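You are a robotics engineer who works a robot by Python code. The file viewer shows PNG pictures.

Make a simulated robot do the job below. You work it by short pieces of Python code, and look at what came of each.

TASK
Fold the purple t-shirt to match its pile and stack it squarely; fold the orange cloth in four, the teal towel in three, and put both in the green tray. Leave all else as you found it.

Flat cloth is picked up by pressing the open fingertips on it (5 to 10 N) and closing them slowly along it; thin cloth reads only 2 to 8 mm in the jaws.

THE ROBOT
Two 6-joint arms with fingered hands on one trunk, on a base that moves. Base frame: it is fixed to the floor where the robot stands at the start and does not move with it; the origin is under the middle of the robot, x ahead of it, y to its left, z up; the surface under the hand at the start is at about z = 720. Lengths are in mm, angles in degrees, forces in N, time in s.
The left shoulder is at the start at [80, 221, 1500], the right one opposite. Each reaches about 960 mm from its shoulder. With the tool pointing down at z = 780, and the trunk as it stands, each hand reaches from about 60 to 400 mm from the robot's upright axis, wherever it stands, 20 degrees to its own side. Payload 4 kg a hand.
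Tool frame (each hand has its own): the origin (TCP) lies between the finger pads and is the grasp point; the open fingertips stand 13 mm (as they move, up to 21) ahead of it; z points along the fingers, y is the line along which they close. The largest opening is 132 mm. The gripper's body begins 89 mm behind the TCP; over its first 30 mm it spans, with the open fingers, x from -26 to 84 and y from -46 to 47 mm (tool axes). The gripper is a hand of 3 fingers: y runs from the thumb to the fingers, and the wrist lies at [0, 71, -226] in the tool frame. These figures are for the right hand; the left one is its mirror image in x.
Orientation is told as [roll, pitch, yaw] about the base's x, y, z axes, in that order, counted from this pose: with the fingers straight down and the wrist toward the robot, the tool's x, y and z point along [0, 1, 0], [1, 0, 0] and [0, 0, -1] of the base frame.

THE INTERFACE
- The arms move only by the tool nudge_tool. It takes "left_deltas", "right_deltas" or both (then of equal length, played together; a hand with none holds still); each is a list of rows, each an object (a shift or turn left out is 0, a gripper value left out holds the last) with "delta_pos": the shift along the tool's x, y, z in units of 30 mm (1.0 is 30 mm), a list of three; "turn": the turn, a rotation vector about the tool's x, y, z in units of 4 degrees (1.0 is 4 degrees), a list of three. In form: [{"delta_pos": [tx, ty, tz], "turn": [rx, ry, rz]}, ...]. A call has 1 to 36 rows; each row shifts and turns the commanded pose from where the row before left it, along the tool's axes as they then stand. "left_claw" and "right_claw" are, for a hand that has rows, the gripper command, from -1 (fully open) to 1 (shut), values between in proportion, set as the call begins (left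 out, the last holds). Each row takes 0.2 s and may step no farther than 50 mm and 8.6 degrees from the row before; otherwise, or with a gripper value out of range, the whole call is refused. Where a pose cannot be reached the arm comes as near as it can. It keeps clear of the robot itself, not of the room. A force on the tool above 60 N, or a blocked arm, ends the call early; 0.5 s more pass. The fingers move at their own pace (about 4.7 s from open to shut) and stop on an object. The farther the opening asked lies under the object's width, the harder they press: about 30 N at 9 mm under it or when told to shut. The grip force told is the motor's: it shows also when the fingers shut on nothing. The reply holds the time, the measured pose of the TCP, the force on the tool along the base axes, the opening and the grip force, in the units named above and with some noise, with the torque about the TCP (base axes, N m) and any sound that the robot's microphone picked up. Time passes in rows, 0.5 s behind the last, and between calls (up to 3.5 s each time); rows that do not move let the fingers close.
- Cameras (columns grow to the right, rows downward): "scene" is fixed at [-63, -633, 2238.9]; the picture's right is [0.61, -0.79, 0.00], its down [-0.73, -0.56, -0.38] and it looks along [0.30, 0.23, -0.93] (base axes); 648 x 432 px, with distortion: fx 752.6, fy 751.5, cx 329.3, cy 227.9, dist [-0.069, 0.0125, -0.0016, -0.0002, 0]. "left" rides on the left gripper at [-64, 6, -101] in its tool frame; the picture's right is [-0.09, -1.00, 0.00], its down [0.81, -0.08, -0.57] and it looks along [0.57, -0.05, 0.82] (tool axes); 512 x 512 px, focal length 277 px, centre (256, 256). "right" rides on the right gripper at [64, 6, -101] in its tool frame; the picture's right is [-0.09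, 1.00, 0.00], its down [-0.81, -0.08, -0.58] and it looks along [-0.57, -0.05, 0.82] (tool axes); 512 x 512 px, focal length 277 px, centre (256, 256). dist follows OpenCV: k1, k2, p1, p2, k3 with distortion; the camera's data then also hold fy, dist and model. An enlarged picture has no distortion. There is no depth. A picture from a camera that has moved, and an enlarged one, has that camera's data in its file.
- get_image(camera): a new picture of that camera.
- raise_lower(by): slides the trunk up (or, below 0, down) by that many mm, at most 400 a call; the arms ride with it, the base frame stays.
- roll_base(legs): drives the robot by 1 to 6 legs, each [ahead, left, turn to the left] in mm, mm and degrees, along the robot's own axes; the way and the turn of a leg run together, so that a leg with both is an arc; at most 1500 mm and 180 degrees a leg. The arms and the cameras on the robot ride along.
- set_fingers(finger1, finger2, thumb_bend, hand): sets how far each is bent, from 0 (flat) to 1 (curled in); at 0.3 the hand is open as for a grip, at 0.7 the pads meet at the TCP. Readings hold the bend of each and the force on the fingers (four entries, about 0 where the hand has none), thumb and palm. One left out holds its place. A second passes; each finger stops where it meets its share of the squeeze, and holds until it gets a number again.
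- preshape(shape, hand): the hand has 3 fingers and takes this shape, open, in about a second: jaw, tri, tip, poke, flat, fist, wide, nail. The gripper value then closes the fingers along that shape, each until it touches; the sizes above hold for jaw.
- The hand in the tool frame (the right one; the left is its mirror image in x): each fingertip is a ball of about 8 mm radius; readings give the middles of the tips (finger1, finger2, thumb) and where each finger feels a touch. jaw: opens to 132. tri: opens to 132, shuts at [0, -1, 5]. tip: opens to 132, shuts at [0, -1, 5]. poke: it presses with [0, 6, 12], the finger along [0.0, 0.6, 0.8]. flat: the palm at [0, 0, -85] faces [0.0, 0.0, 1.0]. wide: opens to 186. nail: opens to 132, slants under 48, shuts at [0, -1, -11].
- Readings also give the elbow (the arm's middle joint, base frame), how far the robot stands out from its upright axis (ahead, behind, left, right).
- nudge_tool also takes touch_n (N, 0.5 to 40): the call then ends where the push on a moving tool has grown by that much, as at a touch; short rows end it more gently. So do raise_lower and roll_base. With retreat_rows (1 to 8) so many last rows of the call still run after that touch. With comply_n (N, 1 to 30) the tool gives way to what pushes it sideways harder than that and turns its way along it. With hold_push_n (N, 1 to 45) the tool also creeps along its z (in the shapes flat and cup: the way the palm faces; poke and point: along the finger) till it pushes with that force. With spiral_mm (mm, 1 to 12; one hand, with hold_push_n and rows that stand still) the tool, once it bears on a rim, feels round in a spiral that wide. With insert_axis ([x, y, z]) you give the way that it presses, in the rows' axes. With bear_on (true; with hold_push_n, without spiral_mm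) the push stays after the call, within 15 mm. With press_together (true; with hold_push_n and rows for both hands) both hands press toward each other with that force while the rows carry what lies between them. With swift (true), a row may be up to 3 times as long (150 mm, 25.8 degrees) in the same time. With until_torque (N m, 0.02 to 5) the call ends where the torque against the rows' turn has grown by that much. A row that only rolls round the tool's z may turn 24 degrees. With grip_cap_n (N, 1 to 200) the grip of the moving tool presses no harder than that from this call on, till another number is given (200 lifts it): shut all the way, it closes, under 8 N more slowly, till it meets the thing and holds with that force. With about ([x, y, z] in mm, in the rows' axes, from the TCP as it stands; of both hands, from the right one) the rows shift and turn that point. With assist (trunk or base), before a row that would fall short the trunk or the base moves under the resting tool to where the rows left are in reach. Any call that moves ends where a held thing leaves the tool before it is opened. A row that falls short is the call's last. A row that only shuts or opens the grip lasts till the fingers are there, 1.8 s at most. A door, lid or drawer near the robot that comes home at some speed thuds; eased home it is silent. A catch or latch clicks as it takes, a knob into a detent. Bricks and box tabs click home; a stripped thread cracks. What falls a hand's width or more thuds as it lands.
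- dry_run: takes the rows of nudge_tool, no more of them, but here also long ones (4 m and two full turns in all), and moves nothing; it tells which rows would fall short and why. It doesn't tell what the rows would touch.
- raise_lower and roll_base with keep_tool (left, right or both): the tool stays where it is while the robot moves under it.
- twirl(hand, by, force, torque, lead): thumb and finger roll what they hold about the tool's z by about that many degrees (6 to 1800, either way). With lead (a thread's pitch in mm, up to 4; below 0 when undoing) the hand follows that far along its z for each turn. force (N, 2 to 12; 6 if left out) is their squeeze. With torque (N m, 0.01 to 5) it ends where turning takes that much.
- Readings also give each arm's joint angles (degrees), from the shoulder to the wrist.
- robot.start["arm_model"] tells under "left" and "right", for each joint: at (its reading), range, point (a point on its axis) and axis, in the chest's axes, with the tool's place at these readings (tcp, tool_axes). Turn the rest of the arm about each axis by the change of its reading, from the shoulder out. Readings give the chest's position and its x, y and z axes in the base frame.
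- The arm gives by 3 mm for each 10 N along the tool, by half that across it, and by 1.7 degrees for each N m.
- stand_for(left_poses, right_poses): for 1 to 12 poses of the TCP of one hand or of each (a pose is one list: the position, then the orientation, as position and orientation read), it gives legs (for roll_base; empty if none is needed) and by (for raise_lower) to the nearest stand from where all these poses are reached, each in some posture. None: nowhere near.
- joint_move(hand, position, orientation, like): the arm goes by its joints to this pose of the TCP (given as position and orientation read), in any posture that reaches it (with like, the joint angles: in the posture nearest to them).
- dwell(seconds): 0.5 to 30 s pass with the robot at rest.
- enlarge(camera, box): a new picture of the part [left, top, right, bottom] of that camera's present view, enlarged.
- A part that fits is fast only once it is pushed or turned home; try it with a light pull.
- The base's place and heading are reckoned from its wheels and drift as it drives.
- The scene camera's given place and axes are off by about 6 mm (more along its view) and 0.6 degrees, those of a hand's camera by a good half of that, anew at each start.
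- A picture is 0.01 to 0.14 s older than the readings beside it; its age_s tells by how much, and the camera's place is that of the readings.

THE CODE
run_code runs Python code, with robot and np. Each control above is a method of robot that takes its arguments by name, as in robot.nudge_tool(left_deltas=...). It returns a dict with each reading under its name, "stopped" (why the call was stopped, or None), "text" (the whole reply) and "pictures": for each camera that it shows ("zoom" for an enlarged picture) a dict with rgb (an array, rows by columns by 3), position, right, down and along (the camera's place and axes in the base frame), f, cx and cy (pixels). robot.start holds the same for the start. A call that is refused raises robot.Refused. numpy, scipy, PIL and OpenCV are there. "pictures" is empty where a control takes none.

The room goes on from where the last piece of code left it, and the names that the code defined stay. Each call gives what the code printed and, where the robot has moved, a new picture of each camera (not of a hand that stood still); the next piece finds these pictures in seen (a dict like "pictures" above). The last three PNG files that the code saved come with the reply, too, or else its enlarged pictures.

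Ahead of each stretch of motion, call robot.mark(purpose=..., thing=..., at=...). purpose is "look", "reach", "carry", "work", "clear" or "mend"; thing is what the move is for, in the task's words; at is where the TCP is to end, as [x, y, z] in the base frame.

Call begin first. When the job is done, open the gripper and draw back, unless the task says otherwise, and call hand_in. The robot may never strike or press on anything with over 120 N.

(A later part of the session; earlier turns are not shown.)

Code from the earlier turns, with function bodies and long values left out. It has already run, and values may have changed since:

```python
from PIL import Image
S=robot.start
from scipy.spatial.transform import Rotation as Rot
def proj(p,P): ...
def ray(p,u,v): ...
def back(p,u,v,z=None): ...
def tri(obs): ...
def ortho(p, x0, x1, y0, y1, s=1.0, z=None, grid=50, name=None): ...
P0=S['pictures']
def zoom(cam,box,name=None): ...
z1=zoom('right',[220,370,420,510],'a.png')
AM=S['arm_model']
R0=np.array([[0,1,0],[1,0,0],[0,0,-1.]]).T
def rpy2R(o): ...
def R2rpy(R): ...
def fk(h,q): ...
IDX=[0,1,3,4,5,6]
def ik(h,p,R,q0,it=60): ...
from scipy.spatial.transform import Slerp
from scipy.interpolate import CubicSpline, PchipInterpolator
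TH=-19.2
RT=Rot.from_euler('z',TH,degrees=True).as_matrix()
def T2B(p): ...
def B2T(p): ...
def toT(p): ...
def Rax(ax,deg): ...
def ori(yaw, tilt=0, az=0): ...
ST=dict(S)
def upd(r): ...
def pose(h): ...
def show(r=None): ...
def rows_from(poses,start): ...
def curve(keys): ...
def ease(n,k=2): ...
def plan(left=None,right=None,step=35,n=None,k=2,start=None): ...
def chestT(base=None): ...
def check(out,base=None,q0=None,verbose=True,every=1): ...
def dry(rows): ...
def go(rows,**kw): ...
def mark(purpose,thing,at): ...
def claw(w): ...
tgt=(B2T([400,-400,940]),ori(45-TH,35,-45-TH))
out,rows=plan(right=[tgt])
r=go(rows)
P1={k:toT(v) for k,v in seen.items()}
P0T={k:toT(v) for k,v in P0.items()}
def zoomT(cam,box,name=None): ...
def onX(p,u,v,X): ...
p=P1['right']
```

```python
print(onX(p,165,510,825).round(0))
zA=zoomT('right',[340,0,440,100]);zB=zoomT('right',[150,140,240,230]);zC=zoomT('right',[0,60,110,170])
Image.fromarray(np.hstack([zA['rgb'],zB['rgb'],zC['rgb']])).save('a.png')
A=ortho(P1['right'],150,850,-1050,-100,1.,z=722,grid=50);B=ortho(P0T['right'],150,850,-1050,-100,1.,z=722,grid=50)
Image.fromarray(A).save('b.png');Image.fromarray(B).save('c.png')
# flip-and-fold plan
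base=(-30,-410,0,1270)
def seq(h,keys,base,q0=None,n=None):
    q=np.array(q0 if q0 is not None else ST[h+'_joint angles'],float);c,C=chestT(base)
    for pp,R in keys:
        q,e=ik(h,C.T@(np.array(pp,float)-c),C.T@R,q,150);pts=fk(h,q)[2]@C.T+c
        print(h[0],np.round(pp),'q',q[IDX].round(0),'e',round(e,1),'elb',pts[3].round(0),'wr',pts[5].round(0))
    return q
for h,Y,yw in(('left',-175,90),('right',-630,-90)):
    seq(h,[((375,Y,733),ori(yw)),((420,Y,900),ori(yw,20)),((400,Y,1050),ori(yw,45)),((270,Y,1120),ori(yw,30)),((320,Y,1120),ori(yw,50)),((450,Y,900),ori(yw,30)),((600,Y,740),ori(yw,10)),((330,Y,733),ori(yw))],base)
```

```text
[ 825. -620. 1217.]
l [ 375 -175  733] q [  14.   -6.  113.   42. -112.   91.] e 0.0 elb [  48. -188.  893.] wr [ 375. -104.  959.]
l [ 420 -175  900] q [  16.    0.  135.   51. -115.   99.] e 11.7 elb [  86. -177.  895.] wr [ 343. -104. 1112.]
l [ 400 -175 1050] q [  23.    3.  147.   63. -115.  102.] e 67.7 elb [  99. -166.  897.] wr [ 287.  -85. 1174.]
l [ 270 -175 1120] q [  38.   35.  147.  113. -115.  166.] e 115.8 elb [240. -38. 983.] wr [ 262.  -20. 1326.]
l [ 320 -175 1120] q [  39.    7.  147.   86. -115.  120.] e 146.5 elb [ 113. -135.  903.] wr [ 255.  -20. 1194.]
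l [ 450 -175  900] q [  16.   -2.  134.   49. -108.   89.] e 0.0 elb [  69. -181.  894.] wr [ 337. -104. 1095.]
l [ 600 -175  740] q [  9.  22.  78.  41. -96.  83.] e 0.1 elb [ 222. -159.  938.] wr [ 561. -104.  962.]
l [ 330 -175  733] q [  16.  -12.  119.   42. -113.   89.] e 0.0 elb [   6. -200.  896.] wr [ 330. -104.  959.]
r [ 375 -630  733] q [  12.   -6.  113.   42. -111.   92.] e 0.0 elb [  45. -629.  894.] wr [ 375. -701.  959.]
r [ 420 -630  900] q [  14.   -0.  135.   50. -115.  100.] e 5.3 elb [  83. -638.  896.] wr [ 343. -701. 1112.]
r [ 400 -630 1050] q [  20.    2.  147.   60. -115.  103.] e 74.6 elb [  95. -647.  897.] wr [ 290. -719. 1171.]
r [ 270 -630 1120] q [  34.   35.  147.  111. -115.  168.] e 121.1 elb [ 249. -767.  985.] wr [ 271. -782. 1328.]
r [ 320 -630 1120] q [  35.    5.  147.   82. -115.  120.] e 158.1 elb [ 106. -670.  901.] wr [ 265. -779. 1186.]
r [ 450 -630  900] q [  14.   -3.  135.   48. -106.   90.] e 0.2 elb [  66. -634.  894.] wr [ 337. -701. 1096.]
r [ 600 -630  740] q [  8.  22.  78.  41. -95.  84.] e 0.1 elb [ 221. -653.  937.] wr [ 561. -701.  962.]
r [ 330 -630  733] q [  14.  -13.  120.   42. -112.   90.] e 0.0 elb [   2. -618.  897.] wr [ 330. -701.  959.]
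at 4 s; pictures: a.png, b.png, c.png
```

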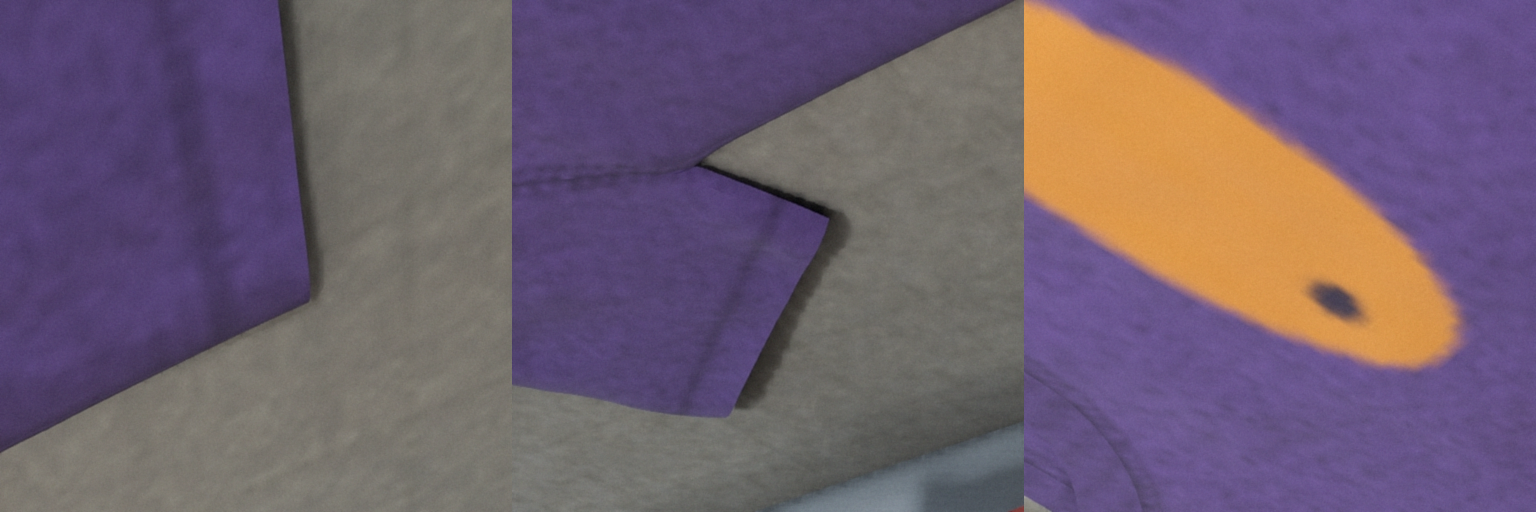

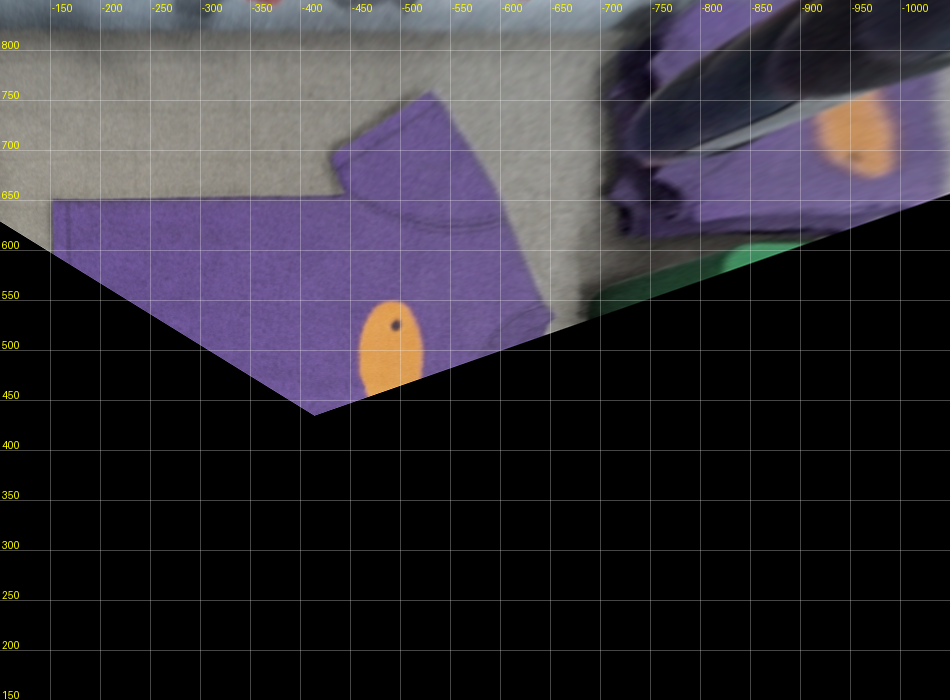

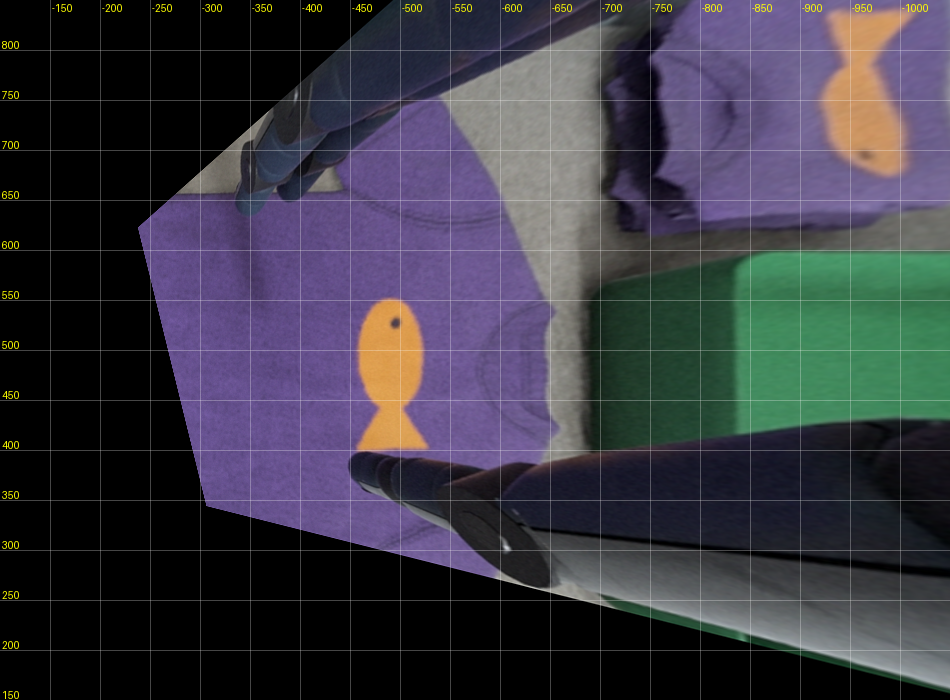

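```python
def feas(h,pp,R,base,seeds=None):
    c,C=chestT(base);s=1 if h=='left' else 1
    best=None
    for q0 in seeds or [[10,10,0,100,40,-95,90],[10,10,0,100,-20,-95,-20],[10,10,0,100,90,-60,120]]:
        q,e=ik(h,C.T@(np.array(pp,float)-c),C.T@R,q0,60)
        if e<1:
            rg=np.array(AM[h]['range'])[IDX];m=np.minimum(q[IDX]-rg[:,0],rg[:,1]-q[IDX]).min()
            return q,m
    return None,-1
for Xr in(-60,-110,-160):
  for zc in(1350,1420,1500):
    s=''
    for pp in[(375,-170,733),(330,-170,900),(260,-170,1050),(260,-170,1110),(420,-170,1000),(600,-170,740)]:
        ok=[t for t in range(0,91,10) if feas('left',pp,ori(90,t),(Xr,-390,0,zc),[[10,10,0,100,40,-95,90]])[1]>2]
        s+=f' {pp[0]},{pp[2]}:'+(f'{ok[0]}-{ok[-1]}' if ok else 'none')
    print(Xr,zc,s)
```

```text
-60 1350  375,733:0-90 330,900:20-90 260,1050:none 260,1110:none 420,1000:30-90 600,740:0-90
-60 1420  375,733:0-90 330,900:10-90 260,1050:70-80 260,1110:none 420,1000:20-90 600,740:10-70
-60 1500  375,733:0-70 330,900:0-90 260,1050:20-80 260,1110:70-80 420,1000:0-90 600,740:none
-110 1350  375,733:0-90 330,900:20-90 260,1050:90-90 260,1110:none 420,1000:30-90 600,740:10-80
-110 1420  375,733:0-90 330,900:0-90 260,1050:70-90 260,1110:90-90 420,1000:20-90 600,740:30-60
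-110 1500  375,733:0-70 330,900:0-90 260,1050:20-90 260,1110:60-90 420,1000:0-90 600,740:none
-160 1350  375,733:0-90 330,900:10-90 260,1050:80-90 260,1110:none 420,1000:20-90 600,740:30-70
-160 1420  375,733:0-80 330,900:0-90 260,1050:30-90 260,1110:80-90 420,1000:10-90 600,740:none
-160 1500  375,733:0-60 330,900:0-90 260,1050:20-90 260,1110:30-90 420,1000:0-90 600,740:none
at 4 s; pictures: none, as the robot has not moved
```

```python
def leg_to(X,Y,hd=0):
    b=ST['robot x, y, heading'];c=B2T([b[0],b[1],0]);h0=b[2]-TH;dh=hd-h0
    d=Rax('z',-(h0+dh/2))@np.array([X-c[0],Y-c[1],0]);d/=np.sinc(dh/2/180)
    return [float(d[0]),float(d[1]),float(dh)]
L=leg_to(-70,-390);print(L)
mark('reach','purple t-shirt',(330,-790,940))
r=upd(robot.roll_base(legs=[L]));show(r)
```

```text
[-137.69276422991152, -375.53063814652455, -19.2]
left [ 414.4 -446.9  866.9] rpy [ 0.2  0.1 -0.5] F [ 0.3  0.5 -0.1] w 131.8 gf 0.0 q [-30.3, 30.7, 0.0, 48.1, 20.6, -113.3, 32.6]
right [ 322.7 -786.8  940.7] rpy [-35.    0.   44.5] F [-1.1 -1.5  0.4] w 131.8 gf 0.1 q [7.3, -16.0, 0.0, 111.8, -51.6, -96.2, -45.0]
base [ -75.1 -381.7] -0.5 chest z 1500.1 t 6.5
at 7 s; pictures: scene, right, left
```

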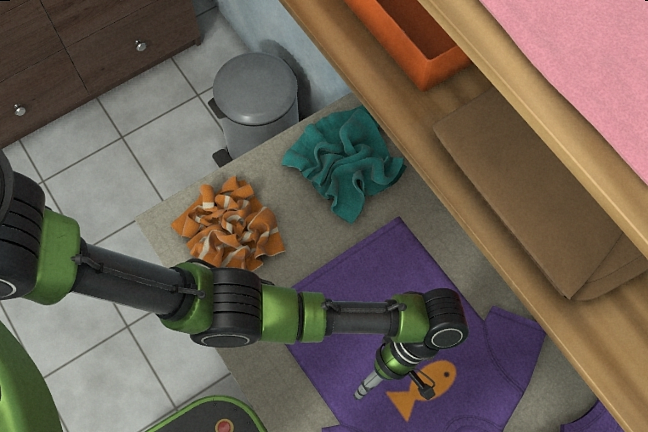

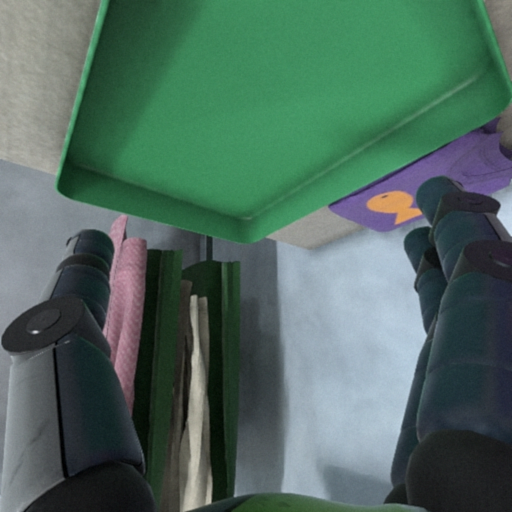

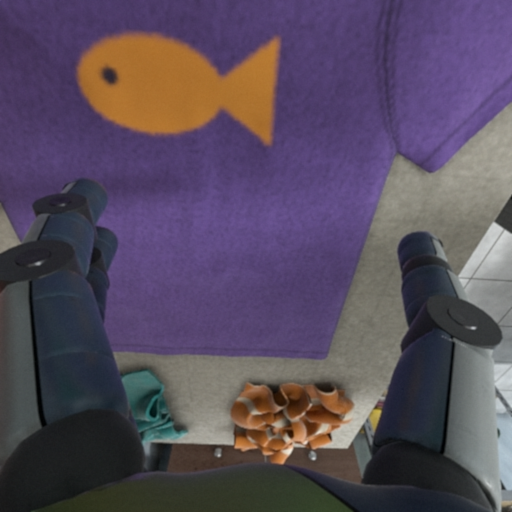

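```python
P2={k:toT(v) for k,v in seen.items()}
A=ortho(P2['left'],120,850,-700,200,1.,z=722,grid=50);Image.fromarray(A).save('a.png')
A=ortho(P2['right'],120,900,-1250,-600,1.,z=765,grid=50);Image.fromarray(A).save('b.png')
zP=zoomT('right',[310,80,512,282],'c.png')
zO=zoomT('scene',[160,165,300,285]);zT=zoomT('scene',[275,95,415,230])
p=P2['right']
for nm,uv in[('floor nr',(72,166)),('floor fr',(250,217)),('floor fl',(490,70)),('table back corner',(310,250)),('table end',(0,160))]:print(nm,back(p,*uv,723).round(0))
for zz in(770,780,790):print(zz,[back(p,*uv,zz).round(0) for uv in[(55,190),(250,243),(512,100)]])
```

```text
floor nr [  271. -1105.   723.]
floor fr [  571. -1081.   723.]
floor fl [ 575. -694.  723.]
table back corner [  824. -1136.   723.]
table end [  195. -1145.   723.]
770 [array([  258., -1100.,   770.]), array([  583., -1100.,   770.]), array([ 572., -690.,  770.])]
780 [array([  258., -1081.,   780.]), array([  568., -1082.,   780.]), array([ 557., -690.,  780.])]
790 [array([  257., -1063.,   790.]), array([  552., -1063.,   790.]), array([ 542., -691.,  790.])]
at 7 s; pictures: a.png, b.png, c.png
```

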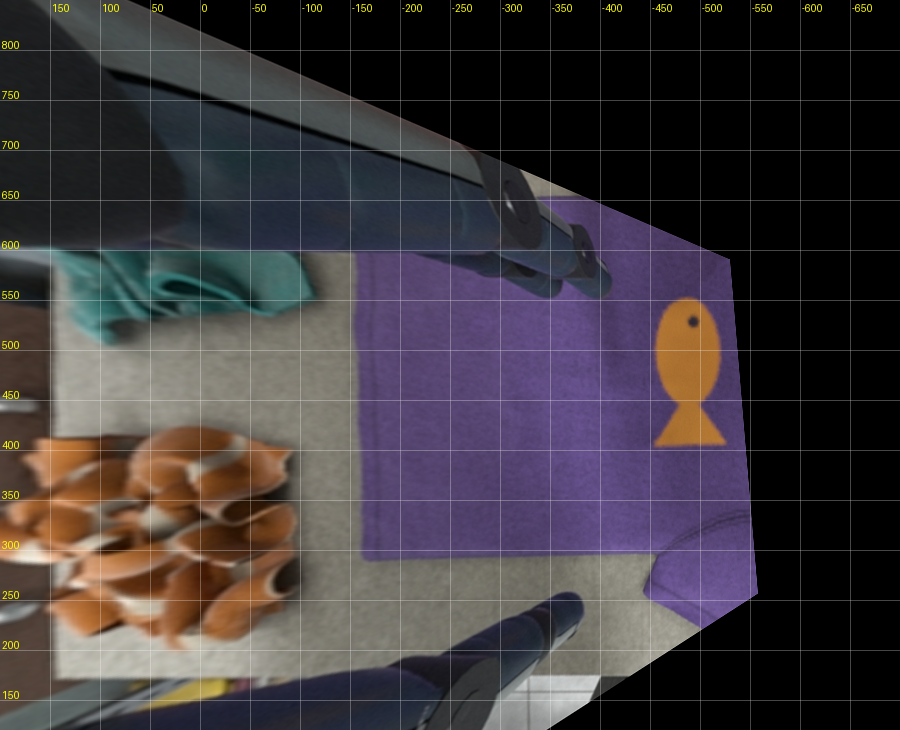

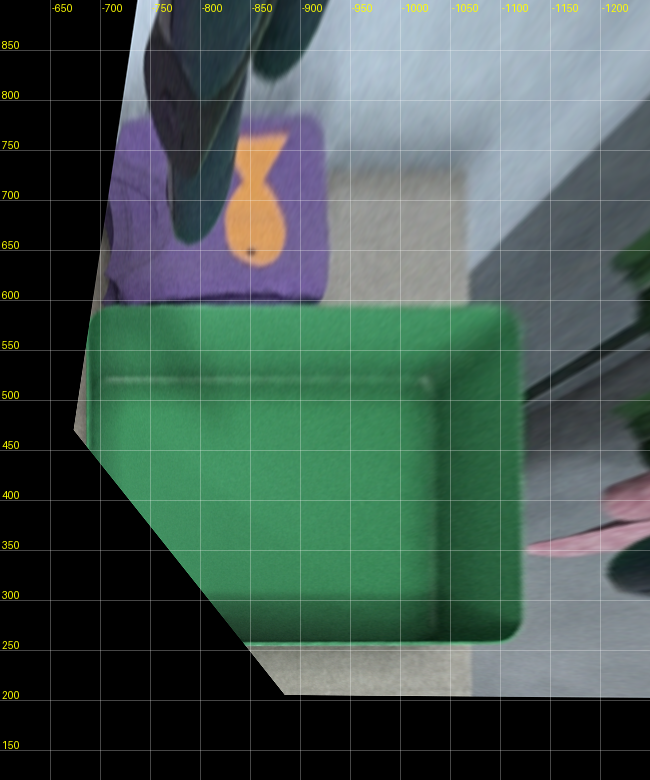

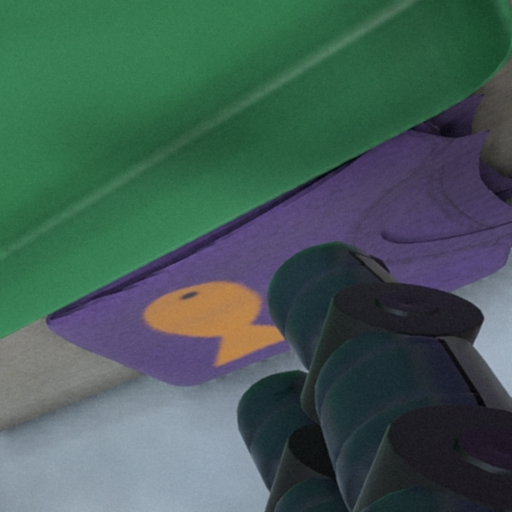

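```python
z1T=toT(z1)
for nm,a,b in[('eye',(141,417),(189,296)),('neck near',(205,297),(489,131)),('fold near',(60,442),(47,320)),('fold far',(303,462),(185,385)),('sh far',(430,352),(505,263)),('sh near',(115,320),(410,130)),('tail',(289,450),(215,367))]:
    X,e=tri([(z1T,*a),(zP,*b)]);print(nm,X.round(0),e)
A=ortho(z1T,570,870,-1000,-660,2.,z=757,grid=50);B=ortho(zP,570,870,-1000,-660,2.,z=757,grid=50)
Image.fromarray(np.hstack([A,B])).save('a.png')
Image.fromarray(zO['rgb']).save('b.png');Image.fromarray(zT['rgb']).save('c.png')
```

```text
eye [ 661. -856.  758.] [array([0.3, 1.1]), array([-0.3, -0.9])]
neck near [ 656. -704.  748.] [array([0.6, 1.3]), array([-0.3, -1.4])]
fold near [ 622. -934.  752.] [array([-0.3, -0.7]), array([0.1, 0.6])]
fold far [ 812. -932.  752.] [array([-0.4, -0.9]), array([0.1, 0.7])]
sh far [ 802. -722.  754.] [array([-0.9, -1.5]), array([0.3, 1.3])]
sh near [ 609. -727.  755.] [array([1.1, 2.6]), array([-0.6, -3. ])]
tail [ 784. -895.  757.] [array([0.2, 0.6]), array([-0.2, -0.4])]
at 7 s; pictures: a.png, b.png, c.png
```

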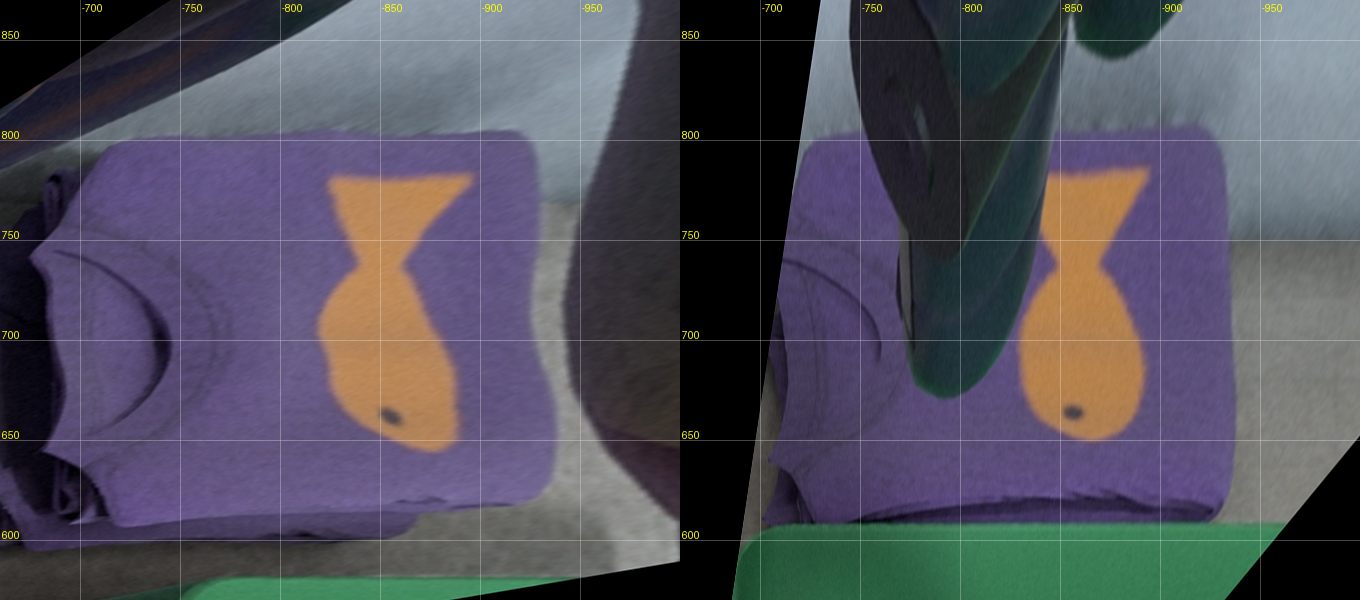

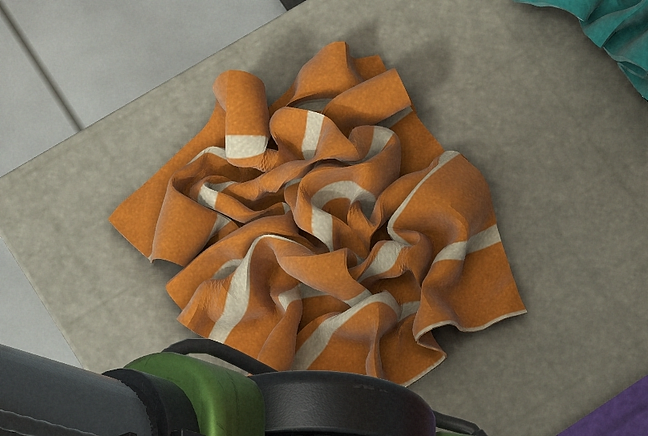

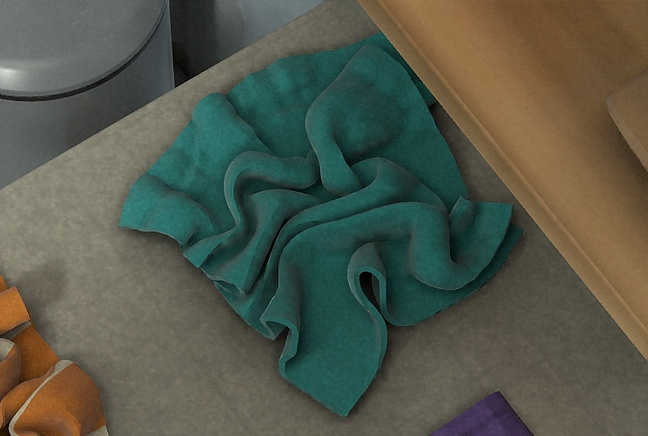

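```python
RL=ori(90);RR=ori(-105)
pl=np.array([372,-176,785.]);pr=np.array([386,-618,785.])
out,rows=plan(left=[(pl,RL)],right=[((360,-680,880),ori(-40,12,-45)),(pr,RR)])
res=check(out,every=3);d=dry(rows)
```

```text
l 0 [ 414. -442.  866.] q [ -30.   31.   47.   21. -113.   33.] e 0.0 elb [ 202. -277. 1198.] wr [ 485. -442. 1091.]
l 3 [ 408. -406.  855.] q [ -25.   25.   56.   26. -111.   42.] e 0.0 elb [ 180. -247. 1175.] wr [ 477. -391. 1080.]
l 6 [ 402. -366.  842.] q [ -20.   19.   63.   30. -109.   50.] e 0.0 elb [ 154. -218. 1157.] wr [ 465. -334. 1068.]
l 9 [ 395. -325.  830.] q [ -14.   13.   68.   33. -105.   57.] e 0.0 elb [ 128. -195. 1144.] wr [ 450. -280. 1056.]
l 12 [ 389. -284.  818.] q [  -8.    9.   72.   35. -100.   63.] e 0.0 elb [ 103. -178. 1136.] wr [ 431. -228. 1043.]
l 15 [ 383. -244.  805.] q [ -2.   5.  74.  37. -95.  68.] e 0.0 elb [  81. -167. 1131.] wr [ 410. -179. 1031.]
l 18 [ 376. -203.  793.] q [  5.   2.  75.  39. -89.  72.] e 0.0 elb [  62. -160. 1127.] wr [ 388. -133. 1019.]
l 21 [ 372. -176.  785.] q [ 10.   1.  76.  40. -86.  74.] e 0.0 elb [  52. -157. 1126.] wr [ 372. -105. 1011.]
r 0 [ 324. -783.  940.] q [  7. -15. 111. -50. -98. -44.] e 0.2 elb [ -53. -598. 1128.] wr [ 288. -643. 1127.]
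r 3 [ 333. -756.  931.] q [   6.   -8.  107.  -40. -114.  -29.] e 0.0 elb [ -13. -604. 1124.] wr [ 329. -640. 1137.]
r 4 [ 336. -746.  927.] q [   6.   -6.  105.  -35. -115.  -22.] e 15.7 elb [   0. -605. 1123.] wr [ 342. -642. 1139.]
r 5 [ 340. -736.  922.] q [   6.   -5.  104.  -29. -115.  -15.] e 34.0 elb [  12. -606. 1123.] wr [ 353. -645. 1141.]
r 6 [ 343. -727.  916.] q [   7.   -3.  102.  -23. -115.   -8.] e 47.5 elb [  22. -608. 1124.] wr [ 363. -650. 1142.]
r 7 [ 346. -718.  910.] q [   7.   -2.  101.  -16. -115.   -0.] e 55.4 elb [  30. -609. 1124.] wr [ 370. -656. 1141.]
r 8 [ 349. -709.  904.] q [   8.   -1.   99.   -9. -115.    8.] e 57.4 elb [  36. -611. 1125.] wr [ 376. -664. 1138.]
r 9 [ 352. -700.  897.] q [  10.   -0.   98.   -2. -115.   15.] e 53.6 elb [  41. -612. 1125.] wr [ 379. -672. 1134.]
r 10 [ 356. -691.  890.] q [  11.    0.   96.    5. -115.   22.] e 44.7 elb [  44. -613. 1125.] wr [ 381. -681. 1127.]
r 11 [ 359. -683.  883.] q [  12.    0.   95.   11. -115.   29.] e 31.5 elb [  45. -614. 1126.] wr [ 381. -688. 1119.]
r 12 [ 362. -675.  875.] q [  12.    1.   93.   16. -115.   37.] e 16.2 elb [  46. -615. 1126.] wr [ 381. -692. 1111.]
r 15 [ 371. -652.  847.] q [  12.    1.   87.   28. -106.   58.] e 0.0 elb [  51. -616. 1126.] wr [ 383. -693. 1079.]
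r 18 [ 380. -631.  811.] q [ 12.   2.  80.  36. -90.  74.] e 0.0 elb [  52. -616. 1126.] wr [ 376. -691. 1040.]
r 21 [ 386. -618.  785.] q [ 12.   1.  75.  41. -78.  83.] e 0.1 elb [  51. -616. 1126.] wr [ 368. -686. 1011.]
right hand would fall short: row 5, 6, 7, 8, 9, 10, 11, 12, 13 (row 5: joint 5 at its end (1 is at the shoulder); short by 7.0 mm and 4.0 degrees; another posture of the arm reaches the last pose; with assist the robot looks for a place from which the rows are in reach)
left fingertips at the last pose, as now bent (base frame): [[329.0, -221.0, 780.0], [306.0, -213.0, 780.0], [269.0, -358.0, 782.0]]
right fingertips at the last pose, as now bent (base frame): [[130.0, -778.0, 780.0], [110.0, -765.0, 780.0], [204.0, -648.0, 781.0]]
at 7 s; pictures: scene
```

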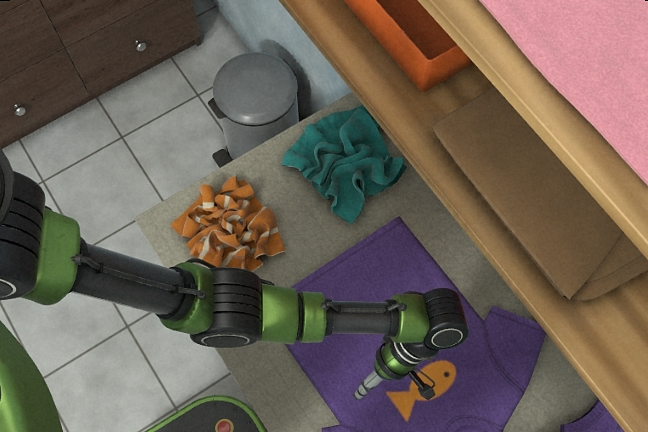

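```python
def okplan(out,rows,verbose=False):
    res=check(out,verbose=verbose,every=3)
    e=max(x[1] for h in res for x in res[h])
    jump=max(np.abs(np.diff(np.array([ST[h+'_joint angles']]+[x[0] for x in res[h]]),axis=0)).max() for h in res)
    n=len(next(iter(rows.values())))
    t=robot.dry_run(**{h+'_deltas':v[:36] for h,v in rows.items()})['text']
    ok=t.startswith('every row is in reach')
    print('rows',n,'ik err',round(e,1),'max joint step',round(jump,1),'dry:',t.split('\n')[0][:400])
    return ok and e<3
out,rows=plan(left=[(pl,RL)],right=[((360,-690,875),ori(-25,25,-10)),(pr,RR)])
if okplan(out,rows):
    mark('reach','purple t-shirt',pl)
    r=go(rows,left_claw=claw(36),right_claw=claw(36))
    print(ST['left_fingertips'],ST['right_fingertips'],ST['left_bend'])
```

```text
rows 23 ik err 0.3 max joint step 8.6 dry: every row is in reach
left [ 371.7 -174.8  785.5] rpy [ 0.  -0.3 90.1] F [ 0.2 -0.3 -0.2] w 36.1 gf 0.1 q [9.7, 0.3, 0.0, 76.9, 39.3, -85.8, 74.7]
right [ 386.3 -617.7  785. ] rpy [   0.    -0.2 -104.9] F [-0.3 -0.2  0.2] w 35.9 gf 0.0 q [12.0, 1.0, 0.0, 75.9, 40.8, -78.4, 83.2]
base [ -75.2 -381.6] -0.5 chest z 1500.1 t 12.3
[[-11.5, 24.9, 5.2], [12.0, 25.6, 4.3], [-0.1, -27.9, 4.2]] [[11.7, 25.3, 6.1], [-11.8, 25.8, 5.1], [-0.2, -27.5, 4.6]] [0.59, 0.59, 0.59]
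at 12 s; pictures: scene, right, left
```

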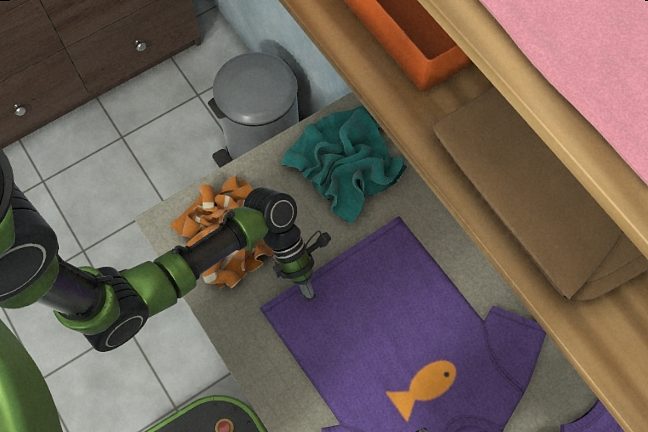

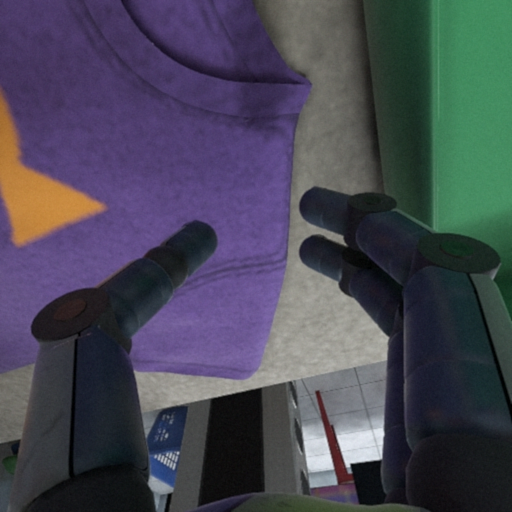

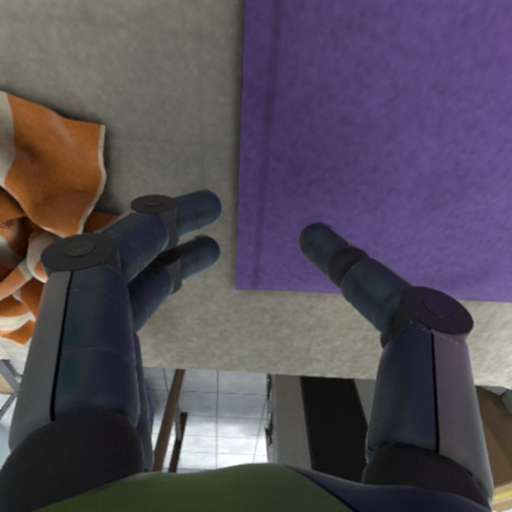

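```python
def grab(): return {k:toT(v) for k,v in seen.items()}
P3=grab()
def totool(p,h):
    t,R=pose(h);q=dict(p);q['position']=R.T@(p['position']-t)
    for k in('right','down','along'): q[k]=R.T@p[k]
    return q
pt=totool(P3['right'],'right')
for nm,uv,x in[('tip',(317,203),12),('j2',(373,203),21),('j1',(458,252),23),('j1 outer',(500,262),23),('tj1',(70,315),11),('tj1 outer',(33,335),11),('tj2',(165,262),9)]:print(nm,onX(pt,*uv,x).round(0))
A=ortho(P3['right'],170,520,-760,-480,2.,z=724,grid=25);B=ortho(P3['left'],170,520,-320,-40,2.,z=724,grid=25)
Image.fromarray(np.hstack([B,A])).save('a.png')
print('tray rim',back(P3['right'],437,50,772),back(P3['right'],436,200,772),'foot',back(P3['right'],366,30,720))
```

```text
tip [12. 27. 11.]
j2 [ 21.  42. -12.]
j1 [ 23.  50. -46.]
j1 outer [ 23.  57. -51.]
tj1 [ 11. -52. -46.]
tj1 outer [ 11. -59. -52.]
tj2 [  9. -32. -20.]
tray rim [ 429.66708169 -696.91945887  772.        ] [ 373.27166293 -696.84580272  772.        ] foot [ 440.92060946 -692.14090035  720.        ]
at 12 s; pictures: a.png
```

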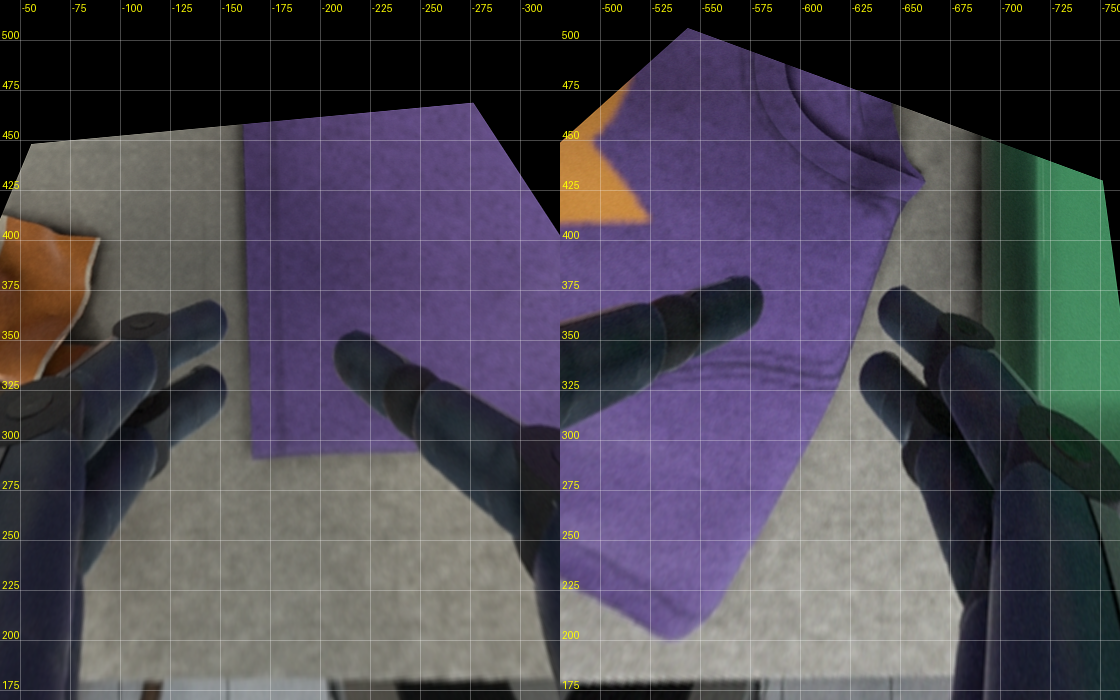

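```python
def still(n): return [{'delta_pos':[0,0,0],'turn':[0,0,0]} for _ in range(n)]
pl=np.array([372,-183,741.]);pr=np.array([386,-619.5,741.])
out,rows=plan(left=[(pl,RL)],right=[(pr,RR)],step=20)
mark('reach','purple t-shirt',pl-[0,0,6])
r=go(rows)
r=go({'left':still(4),'right':still(4)},hold_push_n=7)
print(r['text'])
```

```text
left [ 371.4 -183.6  741.3] rpy [ 0.   0.4 90.1] F [ 0.1 -0.5  0.2] w 36.1 gf 0.0 q [8.8, 3.3, 0.0, 65.2, 40.9, -78.8, 69.7]
right [ 385.5 -619.8  741.3] rpy [   0.    -0.2 -104.8] F [ 0.  -0.1 -0.1] w 35.9 gf 0.0 q [12.4, 4.1, 0.0, 64.4, 42.2, -72.3, 77.1]
base [ -75.2 -381.6] -0.5 chest z 1500.1 t 13.8
left [ 371.5 -183.3  734.6] rpy [-0.1  0.6 90. ] F [-0.8  0.9  6.4] w 36.3 gf 0.0 q [8.8, 4.1, 0.0, 62.7, 41.2, -77.6, 68.5]
right [ 386.  -619.4  734.7] rpy [ 1.000e-01  1.000e-01 -1.048e+02] F [-1.3  1.2  8.4] w 36.1 gf 0.0 q [12.5, 5.0, 0.0, 61.8, 42.9, -71.2, 75.7]
base [ -75.2 -381.6] -0.5 chest z 1500.3 t 15.1
time_s: 15.1
left_position: [290.5, -295.3, 734.6]
left_orientation: [-0.1, 0.6, 70.8]
left_wrist_force: [-0.5, 1.1, 6.4]
left_mean force: [0.03, 0.29, 1.97]
left_ft_torque: [-0.17, -0.04, 0.02]
left_grip_width: 36.3
left_finger_force: 0.0
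left_shape: jaw
left_bend: [0.59, 0.59, 0.59]
left_finger forces: [0.4, 1.0, 0.0, 0.0, 0.1, 0.0]
left_fingertips: [[-11.5, 24.9, 5.2], [12.0, 25.6, 4.3], [-0.1, -27.9, 4.2]]
left_touch: [[-9.6, 24.7, 14.3], [13.0, 25.1, 14.3], -]
left_joint angles: [8.8, 4.1, 0.0, 62.7, 41.2, -77.6, 68.5]
left_elbow: [19.0, -170.0, 1129.0]
right_position: [160.8, -711.9, 734.7]
right_orientation: [0.1, 0.1, -124.0]
right_wrist_force: [-0.8, 1.6, 8.4]
right_mean force: [-0.29, 0.45, 2.71]
right_ft_torque: [0.19, -0.11, 0.04]
right_grip_width: 36.1
right_finger_force: 0.0
right_shape: jaw
right_bend: [0.59, 0.59, 0.59]
right_finger forces: [0.0, 0.1, 0.0, 0.1, 0.0, 0.0]
right_fingertips: [[11.7, 25.3, 6.1], [-11.8, 25.8, 5.1], [-0.2, -27.5, 4.6]]
right_joint angles: [12.5, 5.0, 0.0, 61.8, 42.9, -71.2, 75.7]
right_elbow: [-134.0, -611.0, 1130.0]
left joints allow a turn about the tool's z of: [270.0, -80.0]
right joints allow a turn about the tool's z of: [70.0, -280.0]
trunk travel left (down, up): [-753.0, 87.0]
robot x, y, heading: [-196.5, -335.7, -19.7]
stands out: [550.0, 290.0, 340.0, 370.0]
chest position: [-193.4, -338.7, 1500.3]
chest axes: [[0.9417, -0.3365, -0.0007], [0.3365, 0.9417, -0.0001], [0.0007, -0.0002, 1.0]]
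at 15 s; pictures: scene, right, left
```

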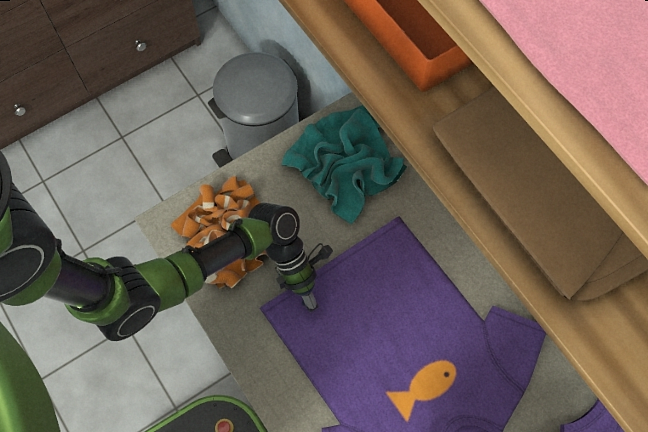

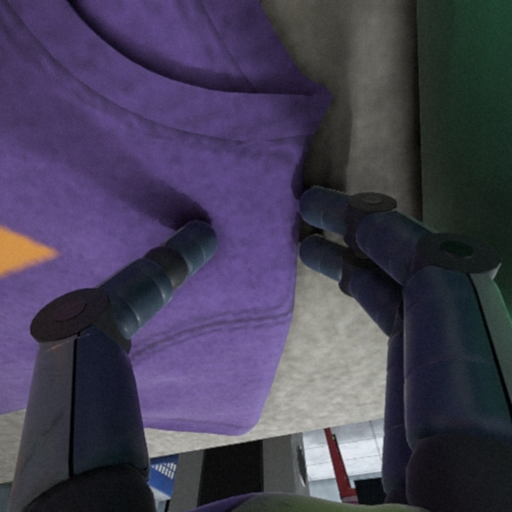

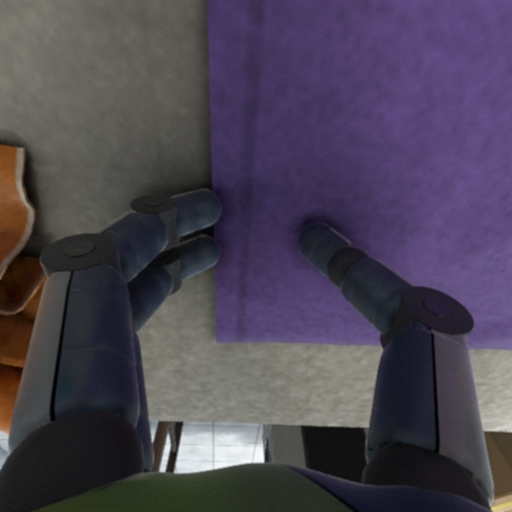

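```python
def sweep(mm,n=7,tail=3): return [{'delta_pos':[0,-mm/30/n,0],'turn':[0,0,0]} for _ in range(n)]+still(tail)
mark('work','purple t-shirt',(372,-198,735))
r=go({'left':sweep(14),'right':sweep(14)},hold_push_n=7,left_claw=1,right_claw=1)
def fing():
    for h in('left','right'):print(h,ST[h+'_finger forces'],ST[h+'_fingertips'],ST.get(h+'_touch'))
fing()
zl=zoomT('left',[170,130,350,310]);zr=zoomT('right',[170,130,350,310])
Image.fromarray(np.hstack([zl['rgb'],zr['rgb']])).save('a.png')
```

```text
left [ 372.6 -198.2  733.2] rpy [-0.2  0.5 90. ] F [ 0.5 -0.2  2.6] w 3.1 gf 29.8 q [6.6, 3.9, 0.0, 62.8, 41.8, -76.1, 70.0]
right [ 389.7 -606.4  732.3] rpy [ 1.000e-01 -1.000e-01 -1.049e+02] F [-0.1  0.3  3.8] w 8.4 gf 30.3 q [10.2, 5.2, 0.0, 61.3, 43.1, -69.4, 77.3]
base [ -75.1 -381.7] -0.5 chest z 1500.0 t 17.8
left [0.0, 0.0, 0.0, 0.0, 0.0, 0.1] [[-11.8, -0.7, 3.4], [12.2, 1.2, 3.3], [0.3, -11.6, 2.5]] [[-9.6, 24.7, 14.3], [13.0, 25.1, 14.3], None]
right [0.1, 0.0, 0.0, 0.1, 0.0, 0.0] [[11.3, -1.4, 3.6], [-11.7, -3.3, 2.9], [0.6, -14.5, 0.7]] None
at 18 s; pictures: scene, right, left, a.png
```

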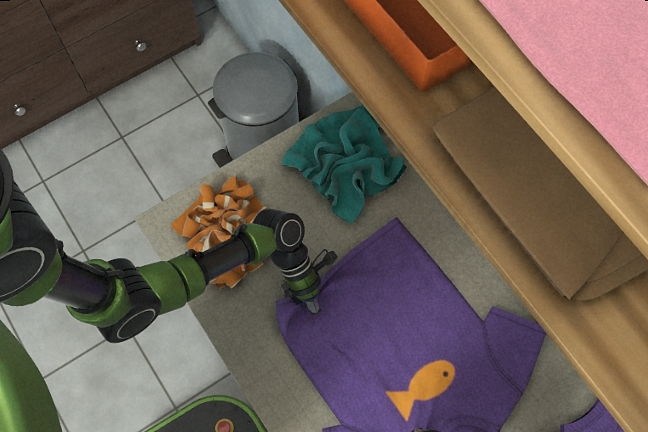

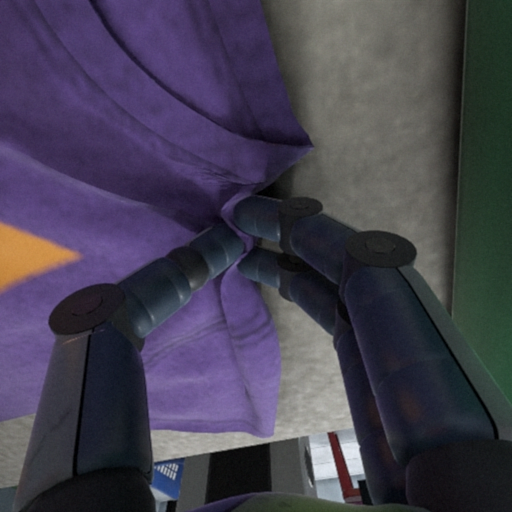

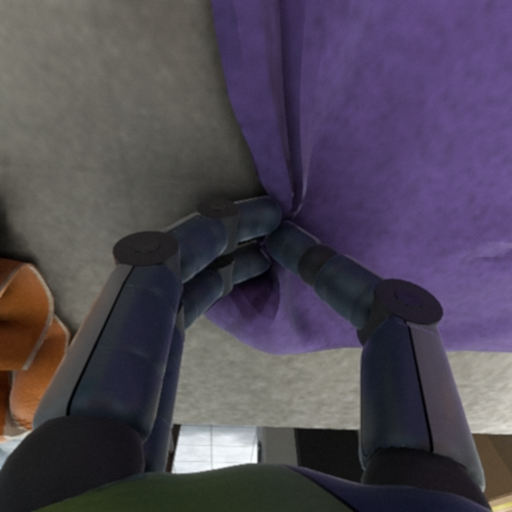

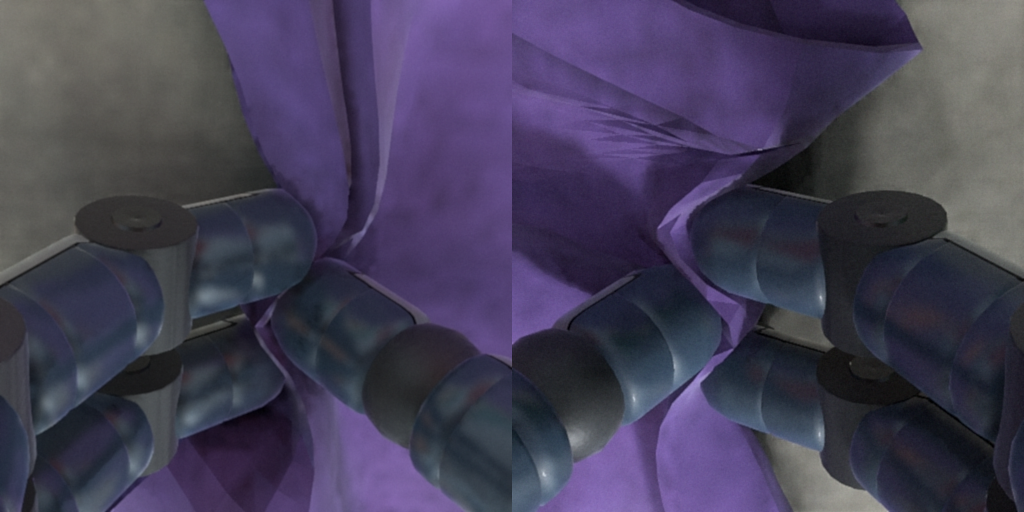

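```python
mark('work','purple t-shirt',(360,-198,820))
out,rows=plan(left=[((362,-198,820),ori(90,5))],right=[((375,-606,820),ori(-105,5))],step=15)
if okplan(out,rows): r=go(rows)
fing()
zl=zoomT('left',[130,100,390,360]);zr=zoomT('right',[130,100,390,360])
Image.fromarray(np.hstack([zl['rgb'],zr['rgb']])).save('a.png')
zs=zoomT('scene',[230,190,560,410],'b.png')
```

```text
rows 8 ik err 0.2 max joint step 5.0 dry: every row is in reach
left [ 360.5 -197.5  818.7] rpy [-4.7 -0.1 90.1] F [ 0.2  0.5 -1.1] w 2.9 gf 30.0 q [6.7, -6.1, 0.0, 89.2, 40.3, -85.0, 77.7]
right [ 375.2 -606.1  818.7] rpy [   4.6    1.2 -104.9] F [-0.4  0.1 -0.9] w 8.2 gf 29.6 q [11.3, -5.2, 0.0, 88.0, 41.8, -79.0, 84.5]
base [ -75.2 -381.6] -0.5 chest z 1500.1 t 19.9
left [0.0, 0.0, 0.0, 0.0, 0.0, 0.1] [[-12.1, -0.4, 2.8], [12.2, 1.2, 3.3], [0.3, -11.6, 2.5]] [[-9.6, 24.7, 14.3], [13.0, 25.1, 14.3], None]
right [0.1, 0.0, 0.0, 0.0, 0.0, 0.1] [[11.3, -1.4, 3.6], [-11.7, -3.3, 2.9], [0.6, -14.5, 0.7]] None
at 20 s; pictures: scene, right, left, a.png, b.png
```

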